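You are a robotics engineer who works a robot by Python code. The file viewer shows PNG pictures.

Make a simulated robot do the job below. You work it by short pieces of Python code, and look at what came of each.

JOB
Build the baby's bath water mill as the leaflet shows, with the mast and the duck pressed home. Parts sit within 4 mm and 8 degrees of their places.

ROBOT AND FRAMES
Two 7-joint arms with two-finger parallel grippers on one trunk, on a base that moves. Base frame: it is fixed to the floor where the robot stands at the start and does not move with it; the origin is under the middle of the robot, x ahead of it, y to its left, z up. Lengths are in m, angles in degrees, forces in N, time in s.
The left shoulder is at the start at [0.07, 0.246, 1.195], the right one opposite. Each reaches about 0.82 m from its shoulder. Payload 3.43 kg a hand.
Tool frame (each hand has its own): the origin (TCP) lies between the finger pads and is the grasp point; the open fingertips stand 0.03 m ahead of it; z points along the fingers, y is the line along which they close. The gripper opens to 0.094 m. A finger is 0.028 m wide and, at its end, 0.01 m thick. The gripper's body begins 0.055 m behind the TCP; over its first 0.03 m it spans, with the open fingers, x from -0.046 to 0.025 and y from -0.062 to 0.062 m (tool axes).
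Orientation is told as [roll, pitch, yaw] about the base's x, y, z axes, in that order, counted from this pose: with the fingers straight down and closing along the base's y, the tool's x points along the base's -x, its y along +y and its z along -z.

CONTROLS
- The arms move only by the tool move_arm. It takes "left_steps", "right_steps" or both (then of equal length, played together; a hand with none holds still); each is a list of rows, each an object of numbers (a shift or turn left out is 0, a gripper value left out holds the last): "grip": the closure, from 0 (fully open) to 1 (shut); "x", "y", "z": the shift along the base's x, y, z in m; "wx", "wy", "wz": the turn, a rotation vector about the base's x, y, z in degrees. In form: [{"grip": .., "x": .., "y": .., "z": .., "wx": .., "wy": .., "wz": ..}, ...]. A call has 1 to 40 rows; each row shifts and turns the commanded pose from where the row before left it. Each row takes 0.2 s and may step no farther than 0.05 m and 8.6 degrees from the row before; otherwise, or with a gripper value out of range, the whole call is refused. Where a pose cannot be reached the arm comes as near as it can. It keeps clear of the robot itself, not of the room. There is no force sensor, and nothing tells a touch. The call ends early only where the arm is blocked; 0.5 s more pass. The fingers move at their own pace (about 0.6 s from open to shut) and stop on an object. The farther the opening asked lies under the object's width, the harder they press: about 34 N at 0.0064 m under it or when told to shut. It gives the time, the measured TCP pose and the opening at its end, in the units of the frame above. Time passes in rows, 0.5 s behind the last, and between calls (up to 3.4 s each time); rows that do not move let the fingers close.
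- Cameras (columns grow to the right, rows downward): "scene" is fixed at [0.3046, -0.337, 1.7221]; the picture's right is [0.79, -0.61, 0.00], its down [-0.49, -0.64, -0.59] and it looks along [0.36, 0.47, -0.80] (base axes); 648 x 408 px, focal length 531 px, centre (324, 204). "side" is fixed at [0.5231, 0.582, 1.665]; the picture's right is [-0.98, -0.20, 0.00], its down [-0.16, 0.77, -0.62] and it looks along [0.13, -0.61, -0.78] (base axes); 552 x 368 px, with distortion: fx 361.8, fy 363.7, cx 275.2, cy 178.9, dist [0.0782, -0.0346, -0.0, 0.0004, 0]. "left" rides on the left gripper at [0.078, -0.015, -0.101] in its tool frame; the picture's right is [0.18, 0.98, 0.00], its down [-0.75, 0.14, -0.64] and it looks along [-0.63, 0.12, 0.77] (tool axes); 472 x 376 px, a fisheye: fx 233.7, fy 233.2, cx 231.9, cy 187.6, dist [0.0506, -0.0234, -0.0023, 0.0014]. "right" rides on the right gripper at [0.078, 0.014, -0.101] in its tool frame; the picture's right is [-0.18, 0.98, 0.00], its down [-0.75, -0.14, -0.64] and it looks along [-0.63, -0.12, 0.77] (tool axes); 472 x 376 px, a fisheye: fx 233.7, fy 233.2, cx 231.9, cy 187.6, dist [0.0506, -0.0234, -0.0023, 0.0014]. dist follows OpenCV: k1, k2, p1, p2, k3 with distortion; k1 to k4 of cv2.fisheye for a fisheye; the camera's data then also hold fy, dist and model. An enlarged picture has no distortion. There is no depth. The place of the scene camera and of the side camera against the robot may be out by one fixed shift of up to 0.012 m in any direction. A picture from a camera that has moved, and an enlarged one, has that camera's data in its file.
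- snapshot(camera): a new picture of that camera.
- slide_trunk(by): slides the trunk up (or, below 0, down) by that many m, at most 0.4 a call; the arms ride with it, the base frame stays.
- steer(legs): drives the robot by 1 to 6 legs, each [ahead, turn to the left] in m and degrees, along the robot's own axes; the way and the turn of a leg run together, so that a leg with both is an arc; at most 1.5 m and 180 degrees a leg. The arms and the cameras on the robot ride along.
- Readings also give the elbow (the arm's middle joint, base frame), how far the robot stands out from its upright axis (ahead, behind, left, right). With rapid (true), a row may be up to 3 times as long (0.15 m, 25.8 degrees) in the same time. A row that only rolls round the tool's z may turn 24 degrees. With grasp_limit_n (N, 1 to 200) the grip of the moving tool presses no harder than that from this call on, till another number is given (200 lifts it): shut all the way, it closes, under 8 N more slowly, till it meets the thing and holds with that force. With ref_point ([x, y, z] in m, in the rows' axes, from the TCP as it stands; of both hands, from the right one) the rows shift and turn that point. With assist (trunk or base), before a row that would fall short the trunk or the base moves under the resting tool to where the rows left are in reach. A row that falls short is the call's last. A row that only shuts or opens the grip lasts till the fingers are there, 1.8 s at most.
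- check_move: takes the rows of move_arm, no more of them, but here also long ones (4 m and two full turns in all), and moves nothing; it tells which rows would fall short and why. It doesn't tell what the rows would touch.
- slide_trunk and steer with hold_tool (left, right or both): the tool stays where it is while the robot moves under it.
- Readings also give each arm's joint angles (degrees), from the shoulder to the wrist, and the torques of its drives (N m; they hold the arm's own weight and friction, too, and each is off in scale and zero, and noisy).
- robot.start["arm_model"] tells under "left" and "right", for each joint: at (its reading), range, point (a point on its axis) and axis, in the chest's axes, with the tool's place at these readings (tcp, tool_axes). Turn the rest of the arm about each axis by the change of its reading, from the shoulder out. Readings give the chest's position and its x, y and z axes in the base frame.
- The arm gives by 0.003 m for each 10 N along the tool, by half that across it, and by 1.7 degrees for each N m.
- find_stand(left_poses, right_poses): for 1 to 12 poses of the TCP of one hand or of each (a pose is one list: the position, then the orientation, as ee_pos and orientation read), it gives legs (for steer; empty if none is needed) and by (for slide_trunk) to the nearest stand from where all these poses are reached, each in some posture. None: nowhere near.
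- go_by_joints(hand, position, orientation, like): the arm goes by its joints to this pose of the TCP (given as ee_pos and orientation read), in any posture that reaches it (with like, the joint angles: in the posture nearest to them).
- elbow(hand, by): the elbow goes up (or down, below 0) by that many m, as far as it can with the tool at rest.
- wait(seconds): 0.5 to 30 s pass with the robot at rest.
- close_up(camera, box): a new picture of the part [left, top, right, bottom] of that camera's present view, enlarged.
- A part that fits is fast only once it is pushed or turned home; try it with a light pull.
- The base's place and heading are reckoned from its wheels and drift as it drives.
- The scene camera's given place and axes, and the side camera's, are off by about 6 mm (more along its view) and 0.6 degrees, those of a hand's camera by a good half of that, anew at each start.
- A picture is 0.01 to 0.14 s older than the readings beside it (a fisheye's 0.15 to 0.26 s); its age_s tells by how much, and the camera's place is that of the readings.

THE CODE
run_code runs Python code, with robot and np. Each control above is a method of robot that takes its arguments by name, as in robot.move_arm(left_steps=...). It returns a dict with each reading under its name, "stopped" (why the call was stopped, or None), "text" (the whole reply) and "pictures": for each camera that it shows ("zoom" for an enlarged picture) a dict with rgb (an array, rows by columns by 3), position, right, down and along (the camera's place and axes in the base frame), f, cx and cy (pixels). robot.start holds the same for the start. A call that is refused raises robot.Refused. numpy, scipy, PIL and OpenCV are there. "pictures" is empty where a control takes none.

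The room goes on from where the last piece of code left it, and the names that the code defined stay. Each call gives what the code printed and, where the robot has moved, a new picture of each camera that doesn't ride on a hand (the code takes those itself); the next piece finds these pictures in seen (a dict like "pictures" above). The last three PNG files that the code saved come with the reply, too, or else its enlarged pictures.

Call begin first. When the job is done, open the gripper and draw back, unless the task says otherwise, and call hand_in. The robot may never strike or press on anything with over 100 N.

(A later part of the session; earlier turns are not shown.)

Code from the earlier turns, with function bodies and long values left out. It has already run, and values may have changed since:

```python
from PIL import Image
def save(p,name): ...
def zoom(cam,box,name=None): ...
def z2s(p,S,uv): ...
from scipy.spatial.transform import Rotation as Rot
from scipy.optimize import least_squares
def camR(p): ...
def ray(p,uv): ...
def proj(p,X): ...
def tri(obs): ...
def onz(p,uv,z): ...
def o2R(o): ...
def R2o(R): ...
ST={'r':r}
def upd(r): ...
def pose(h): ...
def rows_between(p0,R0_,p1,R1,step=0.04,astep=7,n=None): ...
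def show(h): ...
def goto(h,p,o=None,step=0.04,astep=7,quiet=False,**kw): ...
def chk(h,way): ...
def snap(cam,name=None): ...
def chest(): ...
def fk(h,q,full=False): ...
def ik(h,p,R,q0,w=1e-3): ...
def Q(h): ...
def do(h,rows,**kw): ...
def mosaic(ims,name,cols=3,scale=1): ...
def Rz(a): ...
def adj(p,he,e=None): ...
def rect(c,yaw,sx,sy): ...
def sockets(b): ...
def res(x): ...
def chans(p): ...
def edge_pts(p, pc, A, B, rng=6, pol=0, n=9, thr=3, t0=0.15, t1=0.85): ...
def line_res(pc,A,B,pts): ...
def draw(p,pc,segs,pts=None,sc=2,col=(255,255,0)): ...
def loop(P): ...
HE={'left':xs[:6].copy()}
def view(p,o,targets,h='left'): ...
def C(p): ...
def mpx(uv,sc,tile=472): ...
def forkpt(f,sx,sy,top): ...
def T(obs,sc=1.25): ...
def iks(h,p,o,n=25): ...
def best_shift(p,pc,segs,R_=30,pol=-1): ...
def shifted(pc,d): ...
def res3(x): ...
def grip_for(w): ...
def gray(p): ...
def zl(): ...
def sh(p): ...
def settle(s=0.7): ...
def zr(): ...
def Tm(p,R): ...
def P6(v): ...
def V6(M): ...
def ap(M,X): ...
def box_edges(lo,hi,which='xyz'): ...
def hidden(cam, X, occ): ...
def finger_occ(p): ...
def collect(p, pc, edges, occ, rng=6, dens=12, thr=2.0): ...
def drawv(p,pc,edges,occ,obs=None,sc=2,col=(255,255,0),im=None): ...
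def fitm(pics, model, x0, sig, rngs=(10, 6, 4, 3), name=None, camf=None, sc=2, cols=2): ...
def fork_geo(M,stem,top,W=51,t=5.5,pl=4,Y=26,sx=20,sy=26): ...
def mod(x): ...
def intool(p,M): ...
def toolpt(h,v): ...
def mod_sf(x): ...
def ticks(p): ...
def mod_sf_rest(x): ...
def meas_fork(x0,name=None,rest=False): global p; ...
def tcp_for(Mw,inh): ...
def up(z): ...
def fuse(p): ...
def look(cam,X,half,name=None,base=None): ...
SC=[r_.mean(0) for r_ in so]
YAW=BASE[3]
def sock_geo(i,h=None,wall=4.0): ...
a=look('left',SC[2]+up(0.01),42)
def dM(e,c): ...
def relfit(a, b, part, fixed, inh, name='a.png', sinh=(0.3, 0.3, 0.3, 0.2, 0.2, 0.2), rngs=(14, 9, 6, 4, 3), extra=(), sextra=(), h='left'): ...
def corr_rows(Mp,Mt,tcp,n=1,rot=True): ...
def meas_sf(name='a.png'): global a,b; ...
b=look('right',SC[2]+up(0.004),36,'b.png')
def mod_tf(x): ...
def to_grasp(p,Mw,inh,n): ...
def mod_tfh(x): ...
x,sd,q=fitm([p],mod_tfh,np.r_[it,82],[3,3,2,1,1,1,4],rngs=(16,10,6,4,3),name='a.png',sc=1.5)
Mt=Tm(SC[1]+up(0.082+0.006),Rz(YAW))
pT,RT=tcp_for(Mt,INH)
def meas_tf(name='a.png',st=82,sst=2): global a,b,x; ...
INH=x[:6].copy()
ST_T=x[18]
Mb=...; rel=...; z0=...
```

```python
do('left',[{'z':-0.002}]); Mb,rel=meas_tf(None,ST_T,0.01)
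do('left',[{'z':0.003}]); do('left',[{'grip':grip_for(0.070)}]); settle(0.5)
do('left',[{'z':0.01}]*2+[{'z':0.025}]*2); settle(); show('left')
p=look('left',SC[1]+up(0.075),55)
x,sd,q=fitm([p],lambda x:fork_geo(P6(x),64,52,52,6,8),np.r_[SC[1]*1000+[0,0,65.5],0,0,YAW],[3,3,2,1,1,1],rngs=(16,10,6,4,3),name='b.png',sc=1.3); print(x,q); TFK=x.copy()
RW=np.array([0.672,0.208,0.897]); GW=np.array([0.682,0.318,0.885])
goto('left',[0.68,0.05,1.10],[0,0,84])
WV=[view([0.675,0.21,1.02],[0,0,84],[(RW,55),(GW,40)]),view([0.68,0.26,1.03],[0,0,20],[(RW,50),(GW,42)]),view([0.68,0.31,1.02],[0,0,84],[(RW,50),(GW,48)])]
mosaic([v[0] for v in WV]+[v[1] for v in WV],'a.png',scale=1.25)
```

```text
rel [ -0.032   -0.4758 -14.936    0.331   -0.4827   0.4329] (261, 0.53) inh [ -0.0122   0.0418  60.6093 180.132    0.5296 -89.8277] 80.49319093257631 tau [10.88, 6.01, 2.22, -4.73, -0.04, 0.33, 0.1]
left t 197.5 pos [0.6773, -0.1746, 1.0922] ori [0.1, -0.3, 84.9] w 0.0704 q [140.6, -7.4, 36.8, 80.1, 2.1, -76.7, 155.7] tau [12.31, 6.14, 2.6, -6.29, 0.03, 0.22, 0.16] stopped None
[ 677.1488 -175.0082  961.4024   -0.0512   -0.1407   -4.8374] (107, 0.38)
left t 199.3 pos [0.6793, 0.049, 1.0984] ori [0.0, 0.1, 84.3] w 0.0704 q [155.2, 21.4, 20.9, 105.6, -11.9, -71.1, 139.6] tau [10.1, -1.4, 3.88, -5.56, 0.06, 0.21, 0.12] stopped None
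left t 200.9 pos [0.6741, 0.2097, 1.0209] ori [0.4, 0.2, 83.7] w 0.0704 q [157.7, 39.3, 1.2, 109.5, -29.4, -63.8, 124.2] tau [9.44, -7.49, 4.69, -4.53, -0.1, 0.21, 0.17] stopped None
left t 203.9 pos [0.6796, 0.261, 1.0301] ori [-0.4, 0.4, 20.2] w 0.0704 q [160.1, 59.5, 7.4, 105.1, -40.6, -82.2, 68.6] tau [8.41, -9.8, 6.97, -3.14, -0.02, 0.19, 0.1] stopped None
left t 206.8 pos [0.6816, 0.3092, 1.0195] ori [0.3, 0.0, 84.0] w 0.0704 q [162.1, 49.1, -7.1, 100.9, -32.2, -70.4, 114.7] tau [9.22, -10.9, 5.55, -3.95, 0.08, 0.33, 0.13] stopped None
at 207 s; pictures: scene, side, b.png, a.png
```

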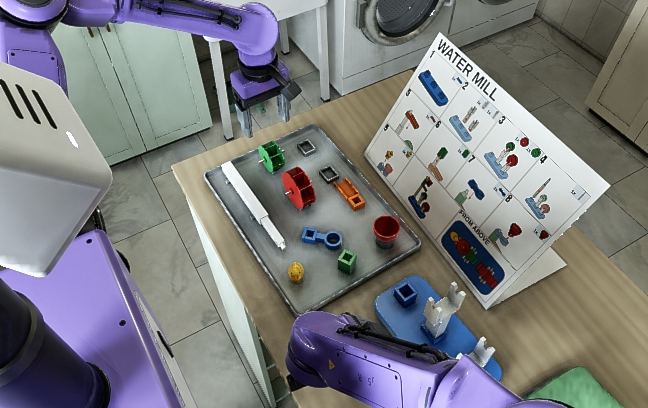

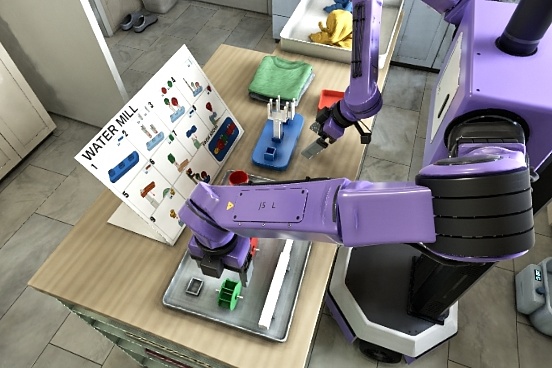

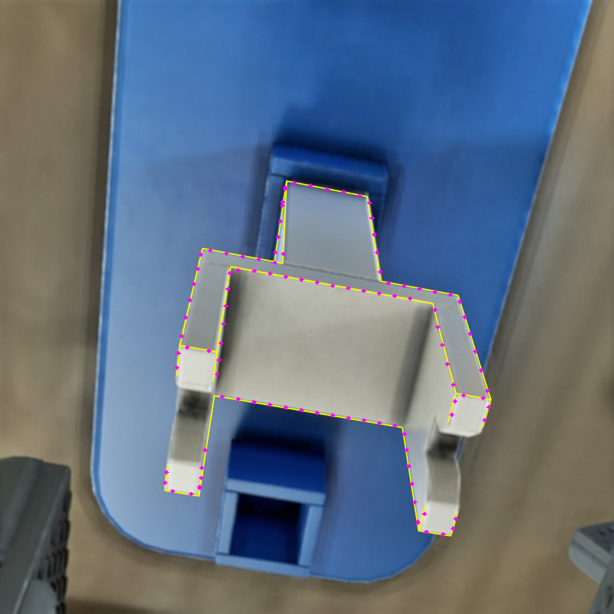

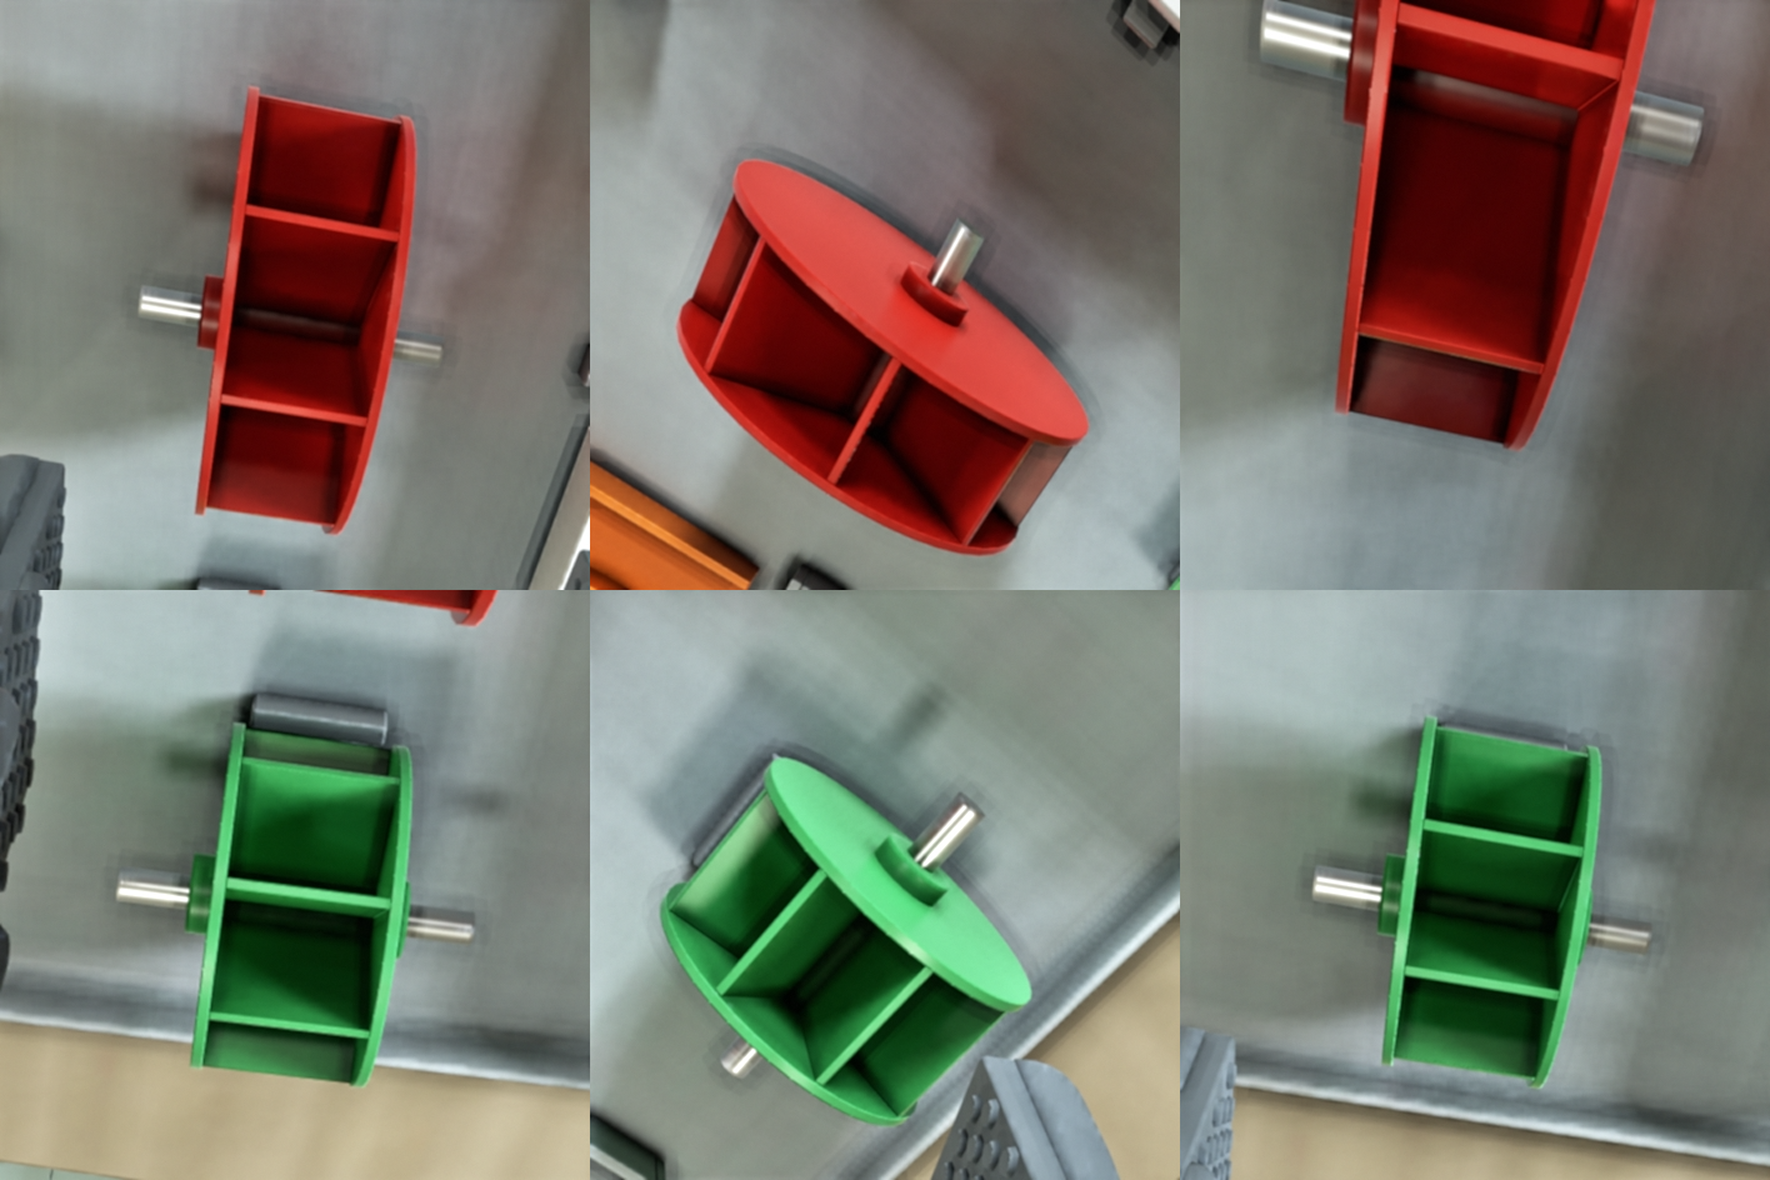

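```python
def hidden(cam,X,occ):
    h=np.zeros(len(X),bool)
    for oc in occ:
        M=oc[0]; o=(cam-M[:3,3])@M[:3,:3]*1000; x=(X-M[:3,3])@M[:3,:3]*1000; d=x-o+1e-9
        if len(oc)==3:
            lo,hi=oc[1:]; t1=(np.array(lo)+.05-o)/d; t2=(np.array(hi)-.05-o)/d
            tn=np.minimum(t1,t2).max(1); tf=np.maximum(t1,t2).min(1)
        else:
            ax,r,lo,hi=oc[1:5]; c=np.array(oc[5]) if len(oc)>5 else np.zeros(2); k=[i for i in range(3) if i!=ax]; r=r*0.992-.05; oo=o[k]-c
            A=(d[:,k]**2).sum(1); B=d[:,k]@oo; Cc=oo@oo-r*r; disc=B*B-A*Cc; sq=np.sqrt(np.clip(disc,0,None))
            t1=(lo+.05-o[ax])/d[:,ax]; t2=(hi-.05-o[ax])/d[:,ax]
            tn=np.maximum(np.minimum(t1,t2),(-B-sq)/A); tf=np.minimum(np.maximum(t1,t2),(-B+sq)/A); tf[disc<=0]=-1
        h|=(tn<tf)&(tn<1)&(tf>0)
    return h
def resolve(ed,pc):
    out=[]
    for e in ed:
        if len(e)>3:
            A,B,pol,r=e; n=np.cross(B-A,(A+B)/2-pc['position']); n=n/np.linalg.norm(n)*r/1000; out.append((A+n,B+n,pol))
        else: out.append(e)
    return out
def fitm(pics,model,x0,sig,rngs=(10,6,4,3),name=None,camf=None,sc=2,cols=2):
    x0=np.array(x0,float); x=x0.copy(); sig=np.array(sig,float); fr=sig>0
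    if camf is None: CC=[C(p) for p in pics]; camf=lambda x,i:CC[i]
    for rg in rngs:
        ed,occ=model(x); obs=[collect(p,camf(x,i),resolve(ed,camf(x,i)),occ+finger_occ(p),rg) for i,p in enumerate(pics)]
        IDX=[np.concatenate([[k]*len(pts) for k,pts in ob]).astype(int) if ob else np.zeros(0,int) for ob in obs]; PT=[np.concatenate([pts for k,pts in ob]) if ob else np.zeros((0,2)) for ob in obs]
        def f(z):
            y=x.copy(); y[fr]=z; ed,_=model(y); out=[]
            for i in range(len(pics)):
                pc=camf(y,i); e2=resolve(ed,pc); a=proj(pc,[e[0] for e in e2])[IDX[i]]; b=proj(pc,[e[1] for e in e2])[IDX[i]]
                d=b-a; d/=np.linalg.norm(d,axis=1)[:,None]; w=PT[i]-a; out.append(w[:,1]*d[:,0]-w[:,0]*d[:,1])
            r_=np.concatenate(out); c=max(0.8,rg/4); r_=np.sign(r_)*c*np.sqrt(np.log1p((r_/c)**2))
            return np.r_[r_/1.5,(z-x0[fr])/sig[fr]]
        s=least_squares(f,x[fr],max_nfev=25); x[fr]=s.x
    sd=np.zeros(len(x)); sd[fr]=np.sqrt(np.diag(np.linalg.inv(s.jac.T@s.jac)))
    r_=s.fun[:-fr.sum()]*1.5
    if name:
        ed,occ=model(x); mosaic([drawv(p,camf(x,i),resolve(ed,camf(x,i)),occ+finger_occ(p),obs[i],sc) for i,p in enumerate(pics)],name,cols=min(cols,len(pics)))
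    return x,sd,(len(r_),round(float(np.median(np.abs(r_))),2))
def circ(ax,r,h,n=32,c=(0,0)):
    t=np.linspace(0,2*np.pi,n,endpoint=False); P=np.zeros((n,3)); k=[i for i in range(3) if i!=ax]; r=r*(1+(np.pi/n)**2/3)
    P[:,ax]=h; P[:,k[0]]=c[0]+r*np.cos(t); P[:,k[1]]=c[1]+r*np.sin(t); return P
def wheel_geo(M,R,w,L=31,ra=3,hub=3):
    E=[]
    for s_ in(-1,1):
        E+=loop(ap(M,circ(0,R,s_*w/2)))+loop(ap(M,circ(0,R,s_*(w/2-2))))
        for r in(-ra,ra): E.append((ap(M,(s_*(w/2+hub+1),0,0)),ap(M,(s_*(L-1),0,0)),0,r))
    occ=[(M,0,R,-w/2,w/2),(M,0,7.5,-w/2-hub,w/2+hub)]
    return E,occ
T2=lambda obs: tri([(C(p),mpx(uv,1.25)) for p,uv in obs])
r1=T2([(WV[0][0],(139,302)),(WV[2][0],(1261,32))]); r2=T2([(WV[0][0],(442,354)),(WV[1][0],(971,229)),(WV[2][0],(1698,136))])
g1=T2([(WV[0][1],(118,886)),(WV[1][1],(732,1067)),(WV[2][1],(1314,885))]); g2=T2([(WV[0][1],(474,929)),(WV[1][1],(972,803)),(WV[2][1],(1651,939))])
print(r1,r2,g1,g2)
def multi(pics,geo,x0,sig,name,sc=1.3,cols=3,rngs=(14,9,6,4,3)):
    n=len(x0); k=len(pics)
    camf=lambda x,i: adj(pics[i],HE[pics[i]['cam']],x[n+6*i:n+6*i+6])
    x,sd,q=fitm(pics,geo,np.r_[x0,np.zeros(6*k)],np.r_[sig,([.5]*3+[.05]*3)*k],rngs=rngs,name=name,camf=camf,sc=sc,cols=cols); return x[:n],sd[:n],q
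wg=lambda x: wheel_geo(P6(x[:6]),x[6],x[7],ra=x[8])
xr,sd,q=multi([v[0] for v in WV],wg,np.r_[(r1[0]+r2[0])*500,0,0,-5,38,30,3],[2,2,2,0,1,2,3,2,.3],'a.png'); print(xr,sd,q)
xg,sd,q=multi([v[1] for v in WV],wg,np.r_[(g1[0]+g2[0])*500,0,0,-5,28,30,3],[2,2,2,0,1,2,3,2,.3],'b.png'); print(xg,sd,q)
```

```text
(array([0.7065, 0.1989, 0.904 ]), array([0.0004, 0.0004])) (array([0.644 , 0.2052, 0.9033]), array([0.0006, 0.0007, 0.0008])) (array([0.7169, 0.3095, 0.8919]), array([0.0008, 0.0006, 0.0003])) (array([0.6544, 0.3147, 0.8927]), array([0.0007, 0.0003, 0.0005]))
[675.077  202.5506 902.7209   0.       0.1777  -5.5964  39.9438  30.0384   2.3562] [0.3078 0.3089 1.0232 0.     0.1214 0.0741 0.3109 0.1356 0.0496] (342, 0.25)
[685.7478 312.3208 892.2378   0.       0.1388  -5.5517  29.8958  30.0767   1.3841] [0.3247 0.6011 1.0551 0.     0.1796 0.124  0.3792 0.135  0.0651] (299, 0.25)
at 207 s; pictures: a.png, b.png
```

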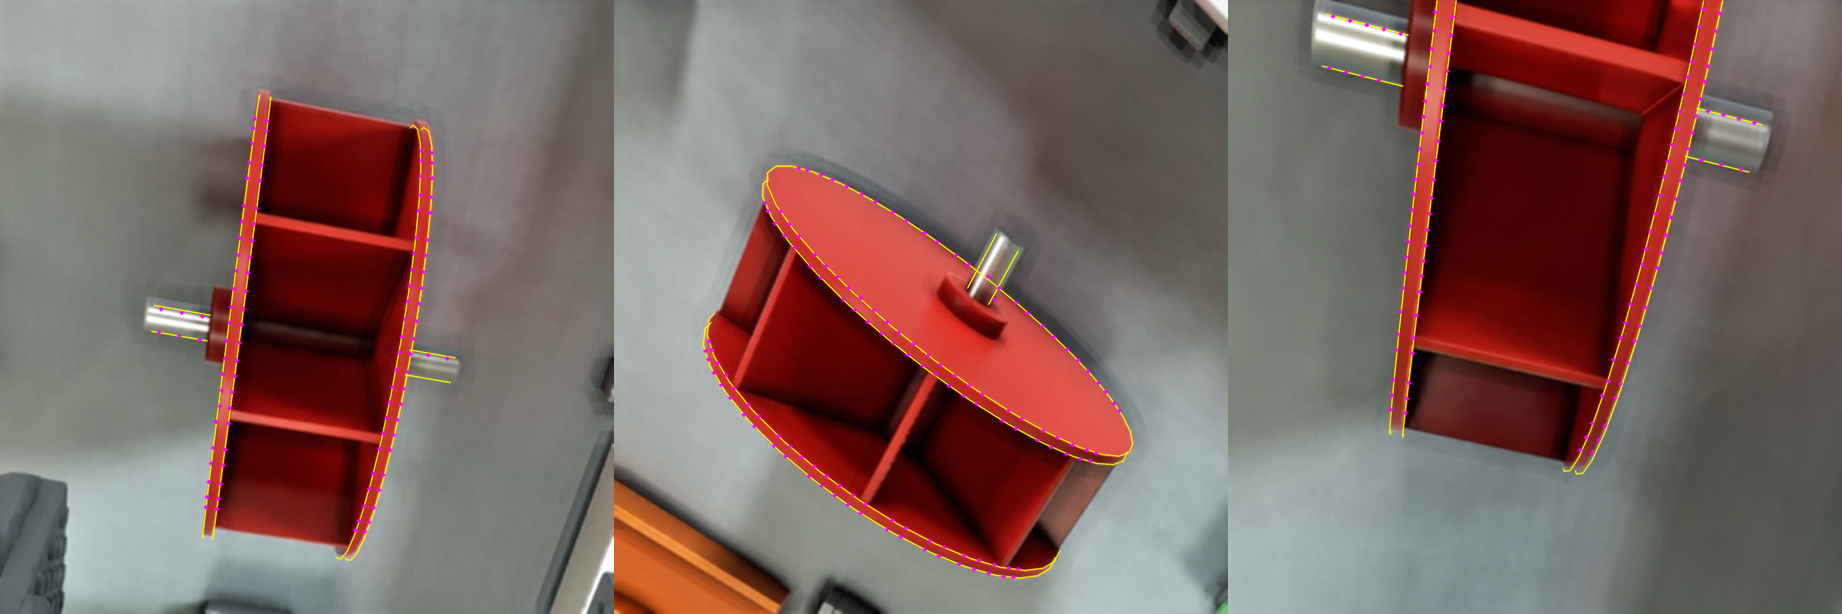

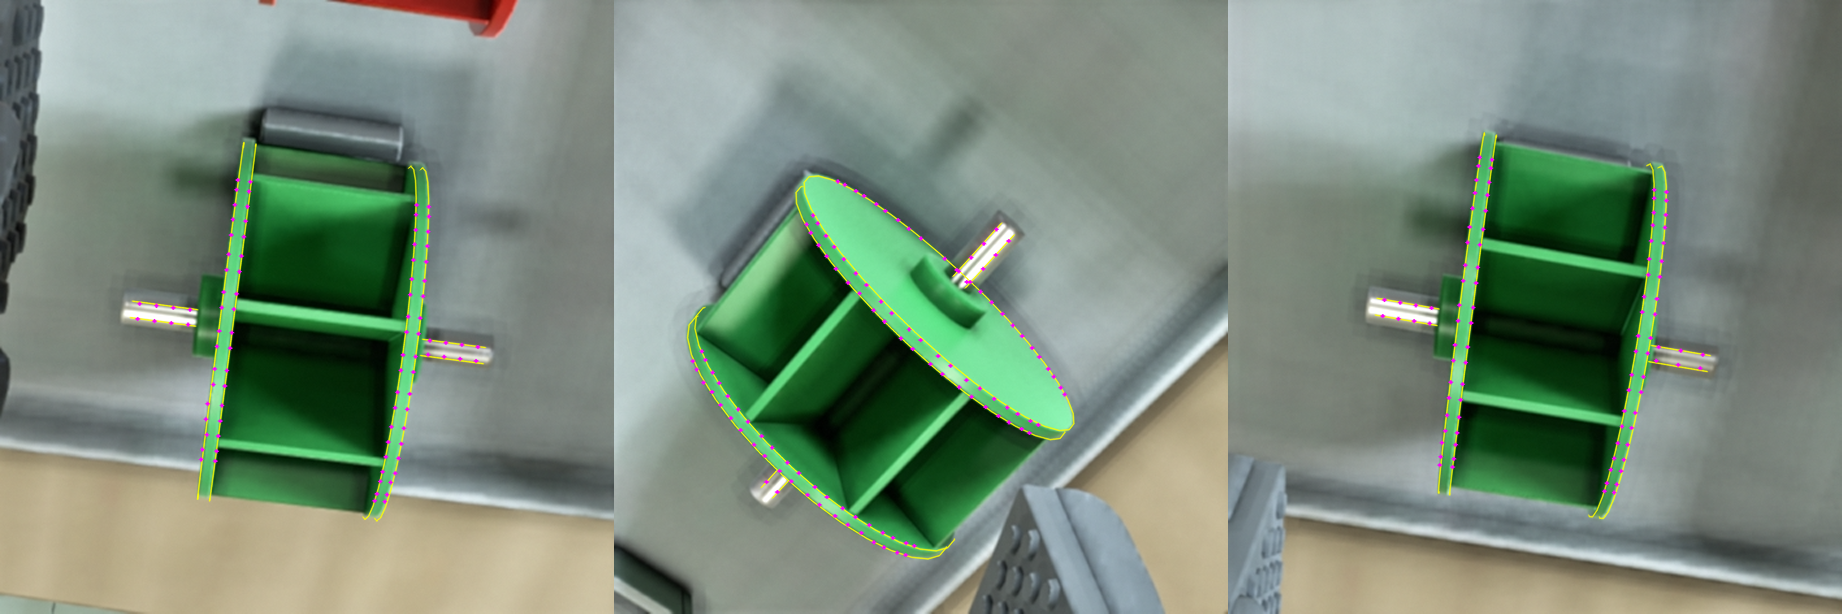

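```python
def pick_wheel(xw,R,zt):
    global p
    G=[0,0,zt,179.8,0.4,-89.8]; Mw=P6(np.r_[xw[:3],0,0,xw[5]]); pT,RT=tcp_for(Mw,G)
    do('left',[{'grip':grip_for(0.052)}])
    goto('left',[pT[0],pT[1],1.03],RT); goto('left',pT+up(0.03),RT,step=0.02); settle()
    for i in range(2):
        p=look('left',Mw[:3,3],62 if i else 55)
        x,sd,q=fitm([p],lambda x:wheel_geo(P6(x[:6]),R,30),V6(Mw),[2,2,1,0,.3,.5],rngs=(14,9,6,4,3),name='a.png',sc=1.3); it=intool(p,P6(x)); print(x,q,'in tool',it)
        if i==0: do('left',to_grasp(p,P6(x),G,3)); settle()
    assert abs(it[1])<1.5 and abs(it[2]-zt)<2
    do('left',[{'grip':1.0}],grasp_limit_n=20); settle(); show('left')
    do('left',[{'z':0.005}]*3+[{'z':0.02}]*3); settle(); show('left')
    p=look('left',toolpt('left',[0,0,zt]),66)
    x,sd,q=fitm([p],lambda x:wheel_geo(Tm(*p['tcp'])@P6(x[:6]),R,30),it,[2,2,2,0,1,1],rngs=(14,9,6,4,3),name='b.png',sc=1.3); print('in hand',x,sd,q); return x
INH=pick_wheel(xr,40,46.5)
```

```text
left t 209.2 pos [0.6746, 0.2034, 1.0321] ori [0.3, -0.6, 84.3] w 0.0525 q [158.3, 38.6, 2.7, 109.8, -29.1, -65.5, 126.9] tau [9.78, -6.39, 4.64, -4.46, -0.03, 0.35, 0.11] stopped None
left t 210.4 pos [0.6768, 0.201, 0.9788] ori [0.4, 0.1, 84.7] w 0.0525 q [150.4, 39.2, 3.0, 109.5, -34.6, -57.0, 126.3] tau [9.9, -6.54, 4.74, -4.11, 0.09, 0.22, 0.17] stopped None
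[675.6338 203.5239 904.0188   0.       0.7923  -5.225 ] (132, 0.55) in tool [ -2.368   -0.0123  74.4923 179.9887  -0.4202 -90.1091]
[676.4511 202.7053 903.4306   0.      -0.1869  -5.5224] (154, 0.3) in tool [  1.478   -0.5717  47.7489 179.7062   1.0665 -89.2644]
left t 215.2 pos [0.6771, 0.2041, 0.9509] ori [0.9, -0.3, 85.2] w 0.0293 q [145.3, 38.9, 3.5, 108.3, -37.2, -53.4, 126.4] tau [10.71, -5.58, 4.42, -3.57, -0.03, 0.29, 0.12] stopped None
left t 217.7 pos [0.6763, 0.2038, 1.0266] ori [0.9, -0.3, 85.2] w 0.0293 q [156.9, 38.9, 2.9, 109.0, -29.0, -65.5, 127.3] tau [10.09, -6.32, 4.85, -4.65, -0.06, 0.24, 0.12] stopped None
in hand [  0.659    1.0309  47.233  179.7062  -0.6591 -90.9975] [0.3288 0.1106 0.4804 0.     0.1094 0.2214] (92, 0.42)
at 218 s; pictures: scene, side, a.png, b.png
```

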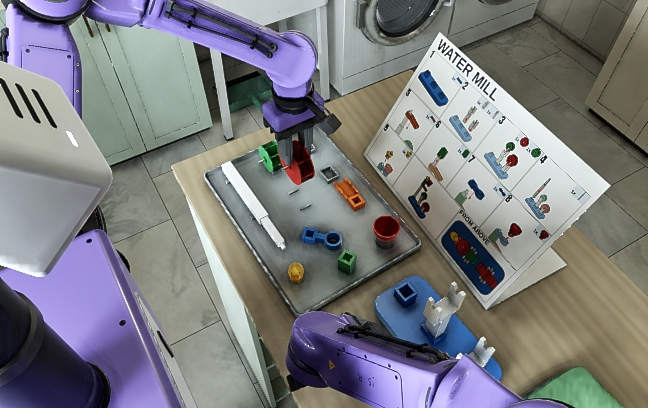

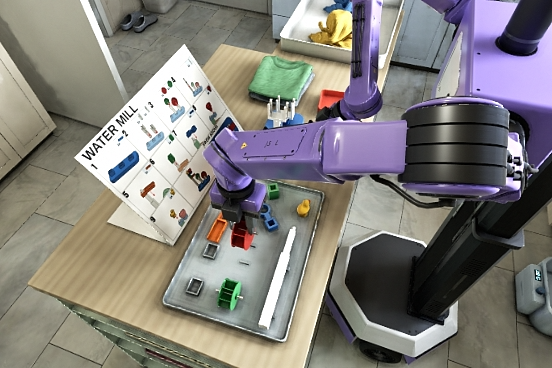

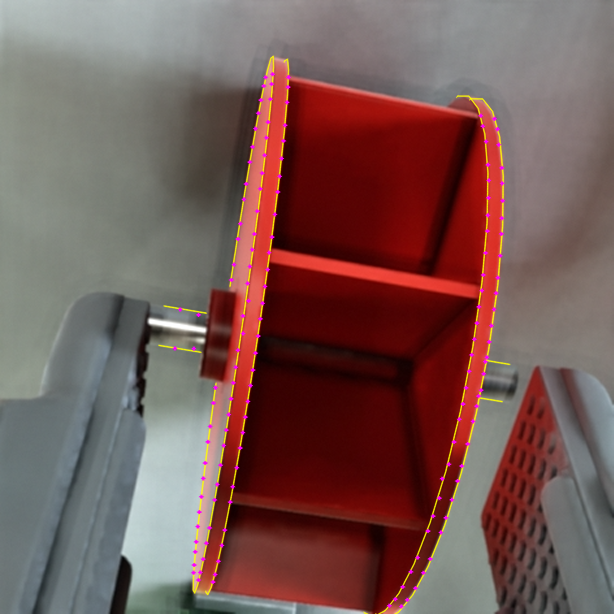

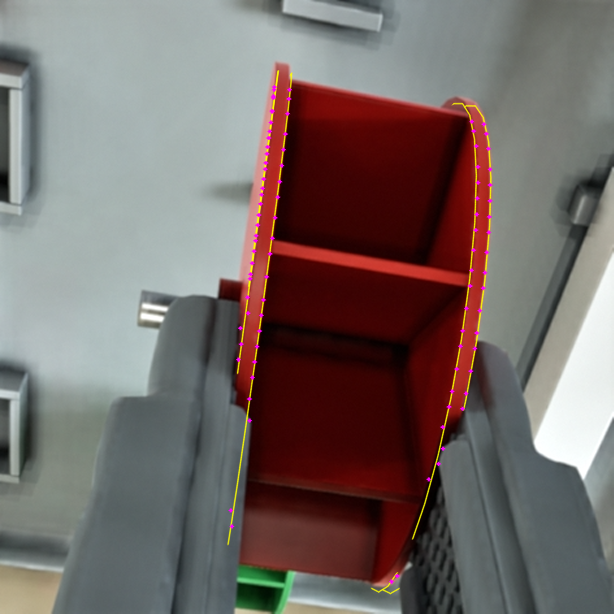

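```python
INH=np.array([1.0,0.1,47.5,179.7,0.45,-89.7])
SFK=np.r_[SC[2]*1000+[0.3,0,4.2],0,0,YAW]
goto('right',[0.555,-0.235,0.98],[0,-33,-5])
AX=P6(SFK)[:3,3]+up(0.054)
pT,RT=tcp_for(Tm(AX+up(0.016),Rz(YAW)),INH); print(pT,R2o(RT))
goto('left',[0.68,0.15,1.14]); goto('left',[pT[0],pT[1],1.14],RT); assert not ST['bad']
goto('left',pT+up(0.04),RT,step=0.03); settle(0.5)
a=look('left',AX+up(0.0),55); b=look('right',AX+up(0.015),50)
def notch(M,top):
    return [(ap(M,(s*26,y0,z0)),ap(M,(s*26,y1,z1))) for s in(-1,1) for y0,z0,y1,z1 in[(-3.5,top-11,3.5,top-11),(-3.5,top-11,-3.5,top-5),(3.5,top-11,3.5,top-5),(-3.5,top-5,-7,top),(3.5,top-5,7,top)]]
def ovl(pics,R,F,stem,top,name='a.png'):
    e,o=wheel_geo(Tm(*pics[0]['tcp'])@P6(INH),R,30); e2,o2=fork_geo(P6(F),stem,top,52,6,8)
    mosaic([drawv(q_,C(q_),resolve(e+e2+notch(P6(F),top),C(q_)),o+o2+finger_occ(q_)) for q_ in pics],name,cols=2)
ovl([a,b],40,SFK,4,62)
```

```text
right t 218.9 pos [0.5548, -0.2357, 0.9781] ori [0.1, -33.1, -5.3] w 0.0935 q [128.6, 25.6, 47.4, 139.0, 40.6, 70.3, -81.4] tau [10.45, 0.1, 6.07, -2.25, -0.29, 0.2, -0.01] stopped None
[ 0.6698 -0.2541  1.018 ] [ 0.4484 -0.3024 85.1549]
left t 220.4 pos [0.6793, 0.1508, 1.1389] ori [0.9, -0.3, 85.2] w 0.0293 q [164.8, 31.2, 10.6, 104.3, -11.7, -82.5, 133.5] tau [9.35, -4.69, 4.24, -5.77, -0.02, 0.22, 0.09] stopped None
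left t 223.6 pos [0.6716, -0.2555, 1.1407] ori [0.9, -0.2, 85.0] w 0.0293 q [133.6, -16.3, 44.9, 57.4, 6.9, -95.4, 168.2] tau [12.93, 8.54, 2.72, -6.58, 0.02, 0.23, 0.11] stopped None
left t 224.7 pos [0.668, -0.2515, 1.0585] ori [0.3, -0.3, 85.0] w 0.0293 q [129.9, -16.8, 41.7, 65.7, -0.8, -80.4, 164.3] tau [13.08, 7.77, 3.12, -6.1, -0.06, 0.24, 0.12] stopped None
at 225 s; pictures: scene, side, a.png
```

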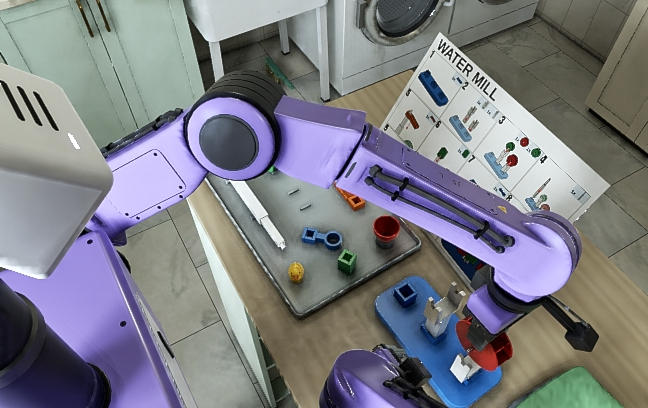

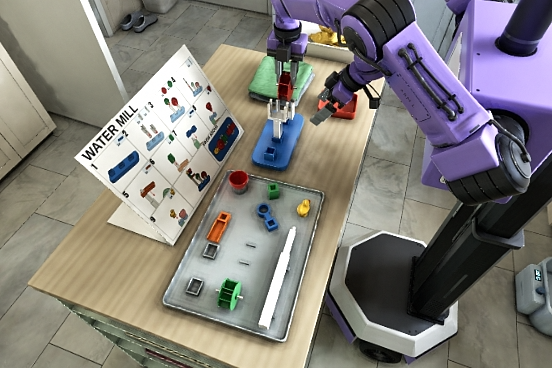

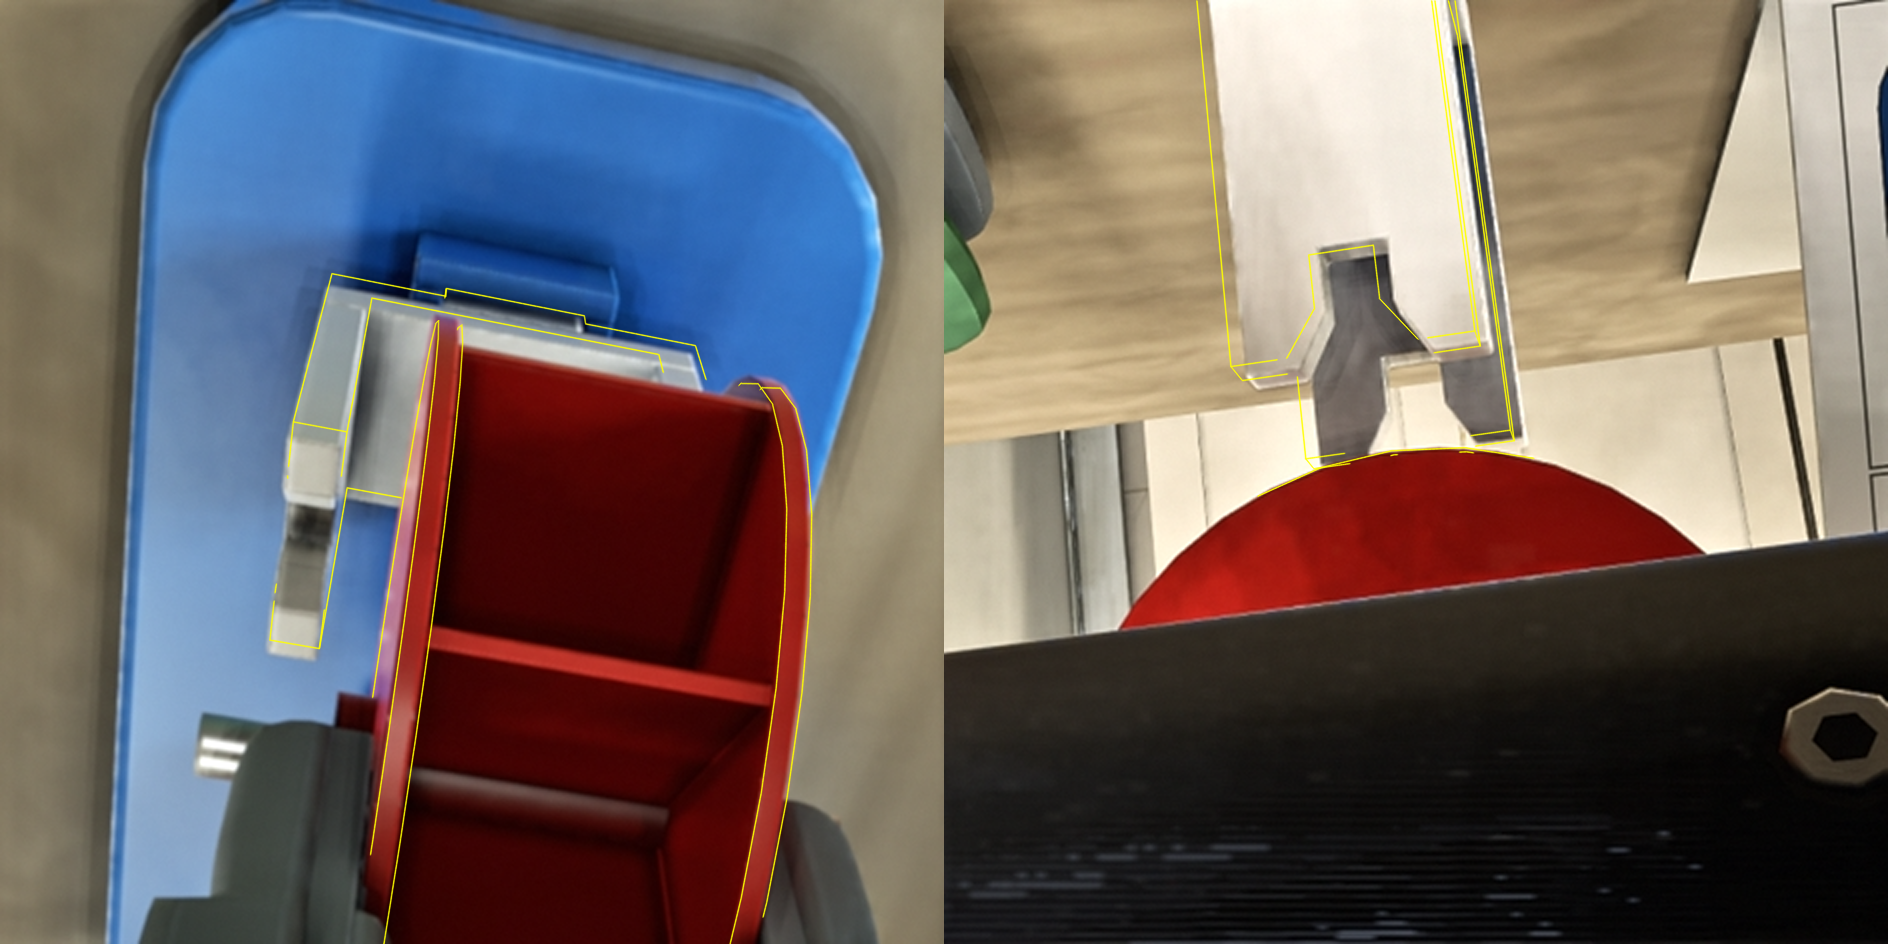

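```python
SFK[1]+=1.0; AX=P6(SFK)[:3,3]+up(0.054)
def meas_w(R,F,stem,top,name='a.png'):
    global a,b,x
    settle(); AX=P6(F)[:3,3]+up((top-8)/1000); a=look('left',AX+up(0.0),60); b=look('right',AX+up(0.008),45)
    def fx():
        e,o=fork_geo(P6(F),stem,top,52,6,8); return e,o
    Mp,x,sd,q=relfit(a,b,lambda M:wheel_geo(M,R,30),fx,INH,name=name,sinh=(.5,.1,.5,0,.1,.1))
    Mp[:3,:3]=Rz(V6(Mp)[5])@Rot.from_euler('y',V6(Mp)[4],degrees=True).as_matrix()
    rel=V6(np.linalg.inv(Tm(AX,Rz(F[5])))@Mp); print('rel',rel,q,'inh',x[:6],'err',x[6:9],x[12:15],'tau',ST['r']['left_joint torques']); return Mp,rel
pT,RT=tcp_for(Tm(AX+up(0.019),Rz(YAW)),INH); goto('left',pT,RT,step=0.01)
Mb,rel=meas_w(40,SFK,4,62)
```

```text
left t 226.6 pos [0.6719, -0.2558, 1.0201] ori [0.3, -0.3, 85.0] w 0.0292 q [125.9, -18.9, 39.1, 64.8, -2.6, -75.8, 162.4] tau [13.07, 6.71, 2.89, -6.02, -0.1, 0.32, 0.11] stopped None
rel [ 1.7136 -2.0828 16.8458  0.     -0.1554 -0.004 ] (246, 0.43) inh [  1.2029  -0.0186  47.5607 179.7      0.4676 -89.7982] err [-0.3752  0.2589 -0.7056] [-0.3038  0.504  -0.5621] tau [13.61, 7.28, 2.76, -5.96, 0.03, 0.28, 0.15]
at 227 s; pictures: scene, side, a.png
```

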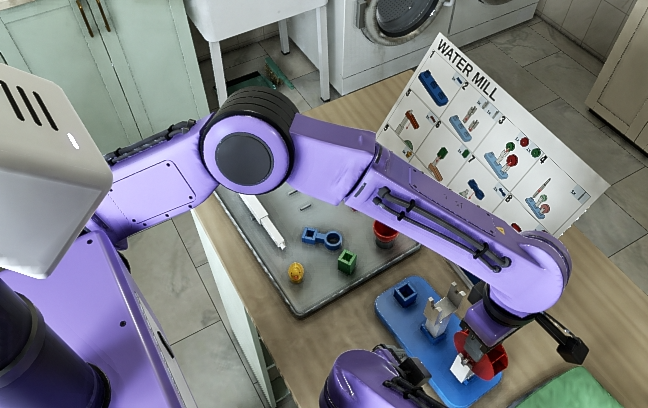

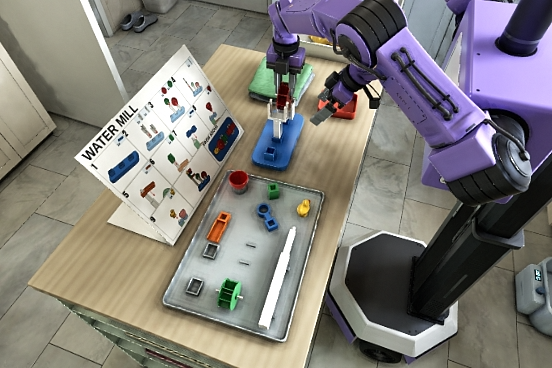

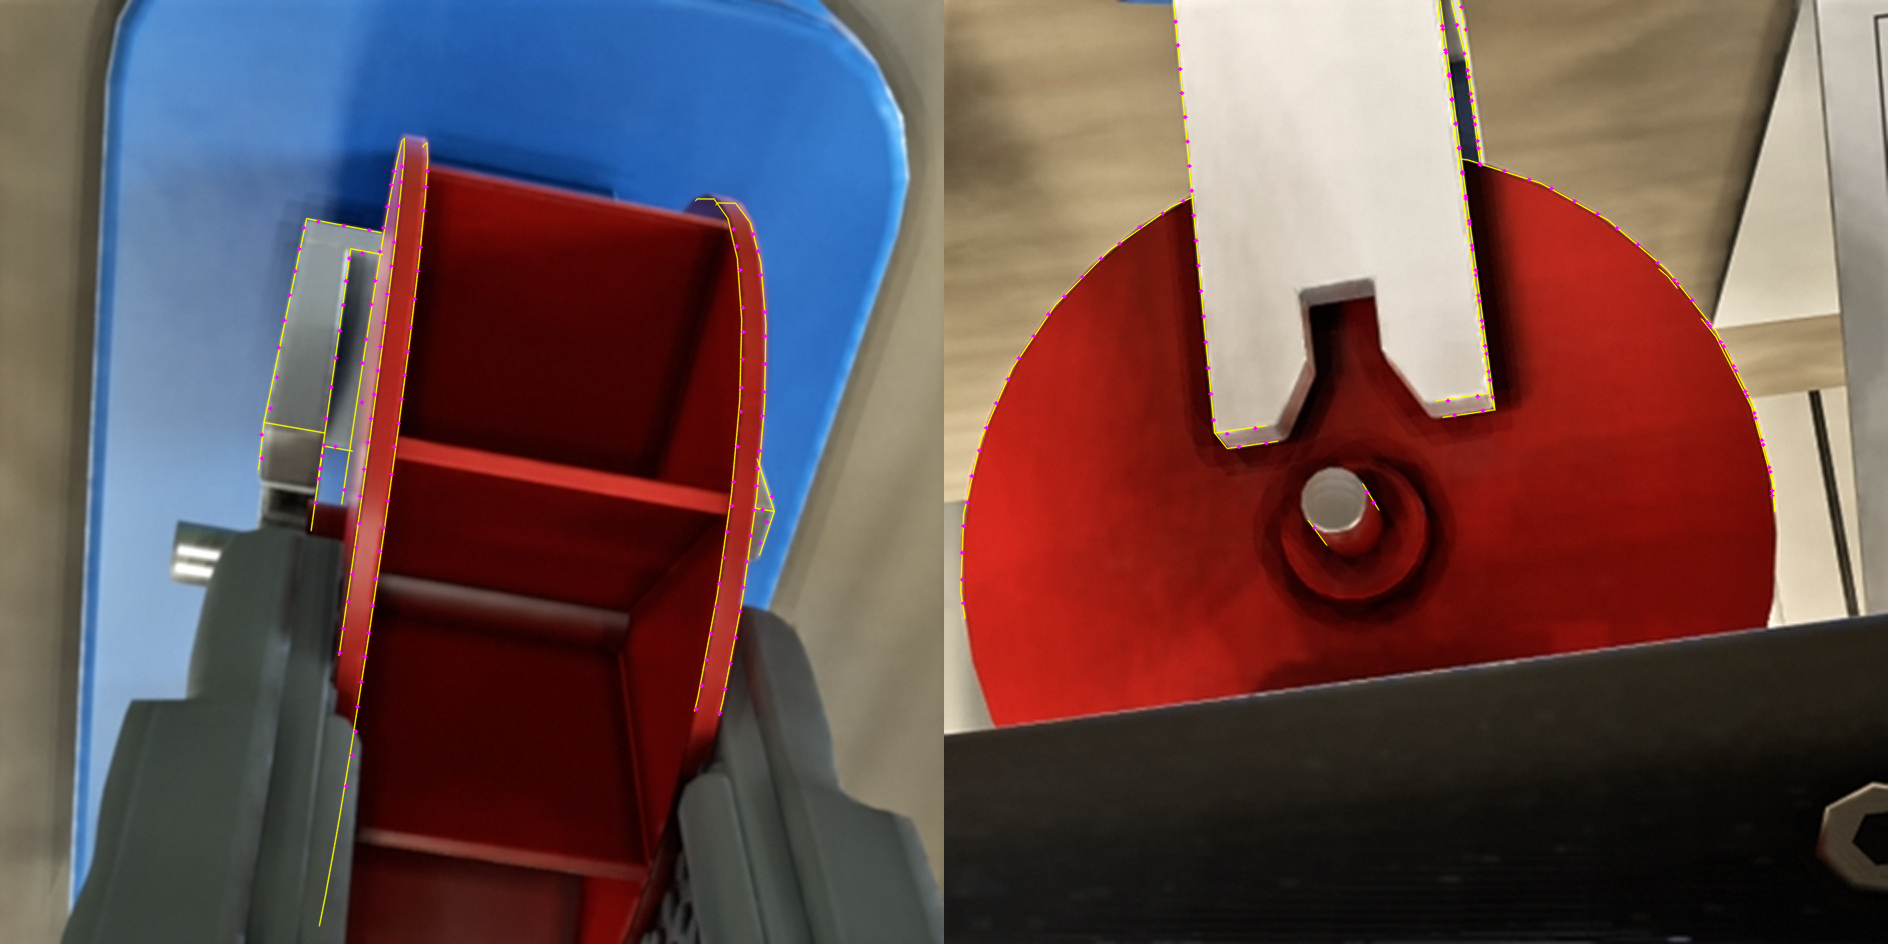

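```python
def wgo(z,F,top,n=2): do('left',corr_rows(Mb,Tm(P6(F)[:3,3]+up((top-8+z)/1000),Rz(F[5])),a['tcp'],n=n,rot=False))
wgo(16,SFK,62); Mb,rel=meas_w(40,SFK,4,62,None)
wgo(7,SFK,62,3); Mb,rel=meas_w(40,SFK,4,62,None)
wgo(0.3,SFK,62,3); Mb,rel=meas_w(40,SFK,4,62)
```

```text
rel [-0.3642  0.5141 16.4038  0.     -0.1745  0.0086] (243, 0.43) inh [  1.1988  -0.0374  47.6299 179.7      0.4396 -89.7866] err [-0.0643  0.8653 -0.218 ] [-0.2994  0.5177 -0.484 ] tau [13.28, 6.93, 2.87, -6.16, 0.03, 0.29, 0.1]
rel [-0.1135 -0.2489  7.0907  0.     -0.0739  0.001 ] (262, 0.43) inh [  1.2088  -0.0626  47.7986 179.7      0.4499 -89.7998] err [-0.12    0.3274 -0.5236] [-0.3813  0.5412 -0.459 ] tau [13.28, 7.79, 2.74, -5.93, -0.02, 0.28, 0.08]
rel [-0.361  -0.1526 -0.3637 -0.     -0.1033  0.0418] (267, 0.44) inh [  1.3388  -0.0623  47.7161 179.7      0.431  -89.7955] err [ 0.1761  0.4091 -0.4414] [-0.3008  0.412  -0.5174] tau [13.3, 7.42, 2.78, -5.84, 0.03, 0.29, 0.13]
at 233 s; pictures: scene, side, a.png
```

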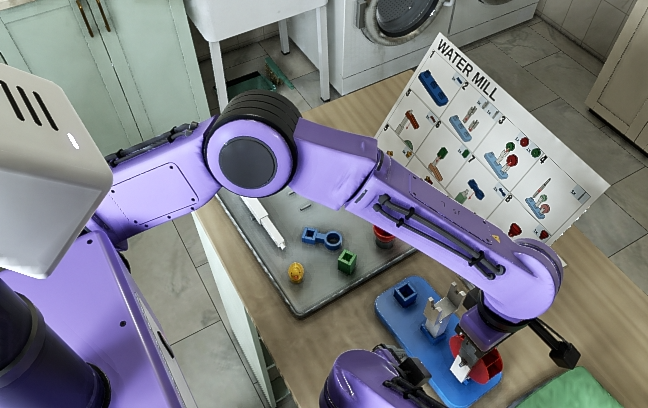

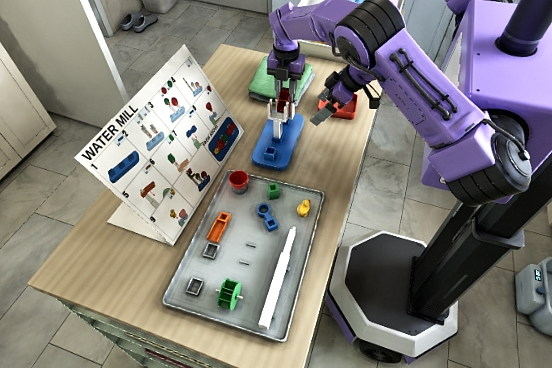

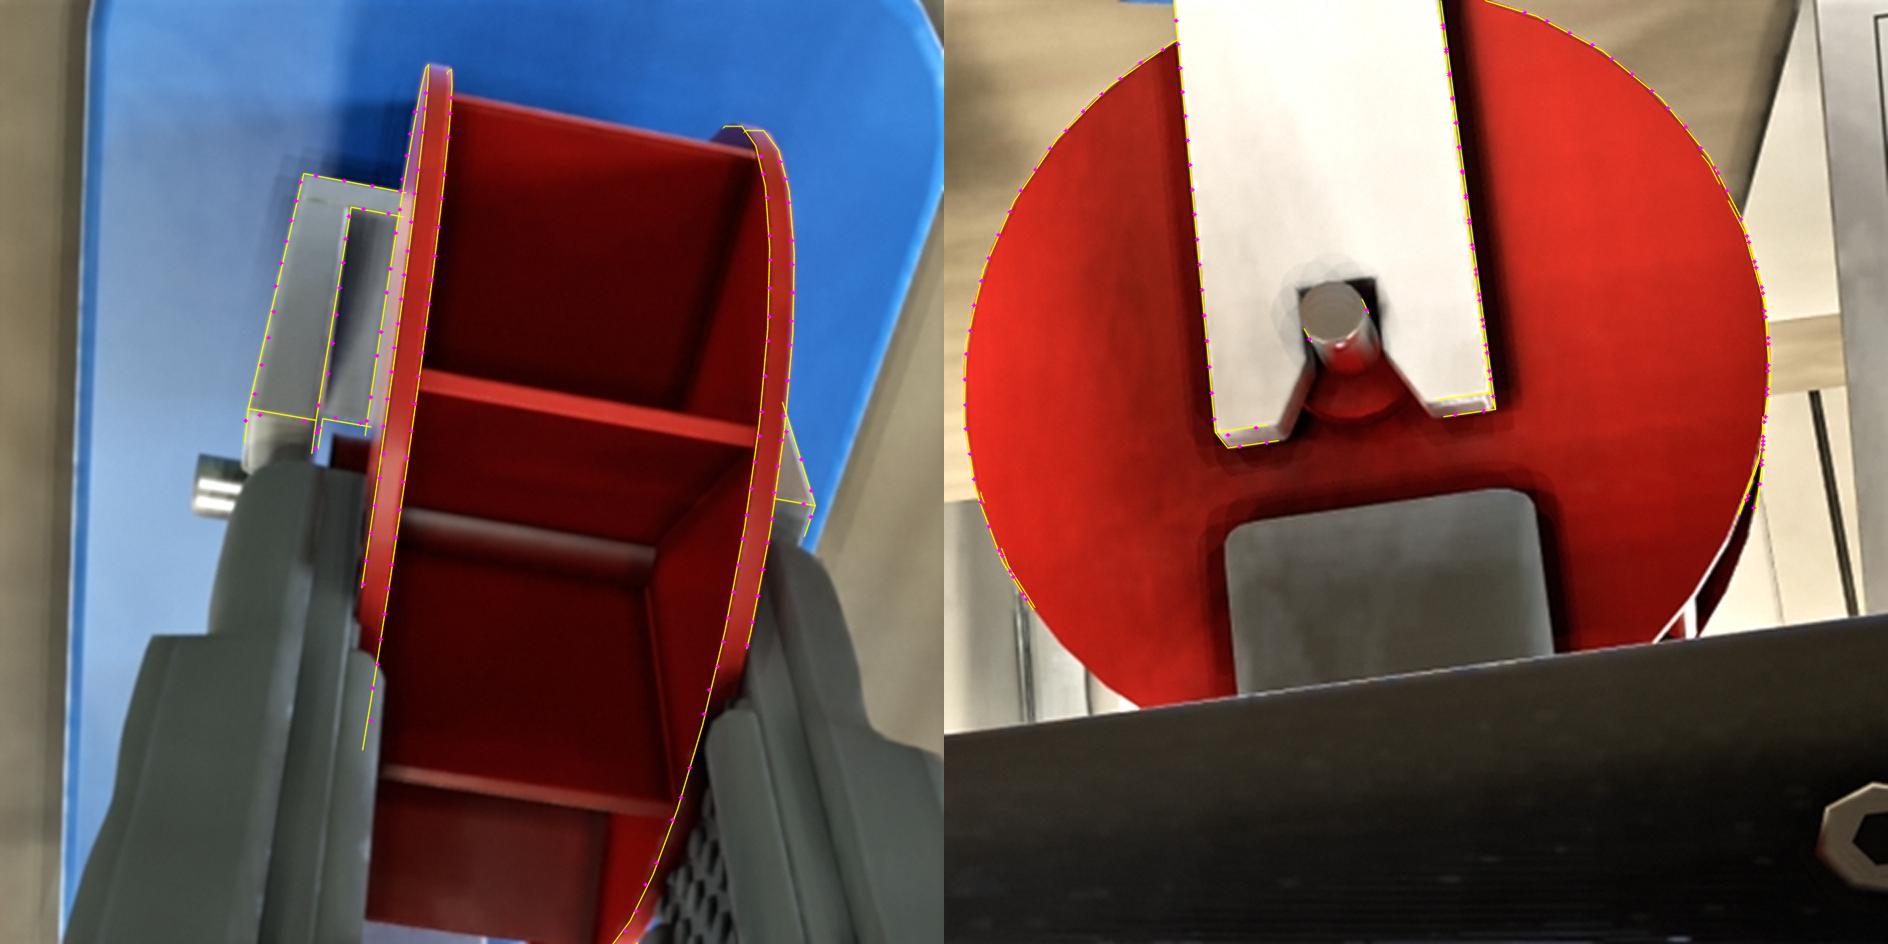

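```python
do('left',[{'z':-0.001}]); do('left',[{'grip':grip_for(0.05)}]); settle(0.5)
do('left',[{'z':0.01}]*2+[{'z':0.03}]*3); settle(); show('left')
a=look('left',AX,45); b=look('right',AX+up(0.005),45); mosaic([a,b],'c.png',cols=2,scale=1.3)
goto('left',[0.68,0.15,1.12],[0,0,84.4])
INH=pick_wheel(xg,30,42.5)
mosaic([np.array(Image.open(n)) for n in ['a.png','b.png']],'a.png',cols=2); import os; os.remove('b.png')
```

```text
left t 236.8 pos [0.6705, -0.251, 1.1107] ori [0.3, -0.3, 85.0] w 0.0502 q [133.7, -16.2, 42.8, 62.4, 4.6, -88.4, 165.5] tau [12.75, 7.52, 2.37, -6.36, 0.0, 0.29, 0.12] stopped None
left t 239.6 pos [0.6801, 0.1492, 1.1214] ori [0.2, 0.2, 84.9] w 0.0502 q [162.9, 36.2, 13.4, 106.6, -18.3, -80.9, 137.0] tau [9.36, -5.56, 5.22, -5.34, 0.04, 0.19, 0.17] stopped None
left t 241.9 pos [0.6844, 0.31, 1.0256] ori [0.4, -0.2, 84.6] w 0.0525 q [162.4, 54.3, -3.1, 99.9, -35.9, -76.3, 120.1] tau [9.48, -11.48, 5.93, -3.65, -0.08, 0.28, 0.17] stopped None
left t 243.2 pos [0.6872, 0.3135, 0.9658] ori [0.4, -0.3, 84.6] w 0.0525 q [152.7, 56.1, -1.0, 98.6, -41.8, -67.8, 118.2] tau [10.08, -10.07, 5.44, -3.21, -0.11, 0.33, 0.08] stopped None
[686.4286 314.1502 893.5075   0.      -0.0603  -5.8947] (99, 0.42) in tool [  0.5332   0.0883  73.0706 179.7194   0.3889 -89.491 ]
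[686.7289 311.9031 893.0613   0.      -0.1639  -5.6591] (101, 0.32) in tool [  2.3867  -0.2153  43.9768 179.6658   0.5    -89.7492]
left t 247.9 pos [0.6885, 0.3132, 0.9375] ori [0.5, -0.3, 84.7] w 0.0289 q [147.3, 56.9, 0.7, 97.7, -44.8, -63.6, 117.6] tau [9.91, -9.85, 5.55, -3.13, -0.07, 0.3, 0.1] stopped None
left t 250.4 pos [0.6876, 0.3137, 1.011] ori [0.5, -0.3, 84.7] w 0.0289 q [159.8, 54.8, -2.4, 99.0, -37.1, -74.5, 119.3] tau [9.12, -10.52, 6.0, -3.88, 0.0, 0.22, 0.11] stopped None
in hand [  2.1066   0.576   44.3361 179.6658  -0.2252 -91.2278] [0.4362 0.1129 0.6868 0.     0.1584 0.3106] (64, 0.42)
at 250 s; pictures: scene, side, c.png, a.png
```

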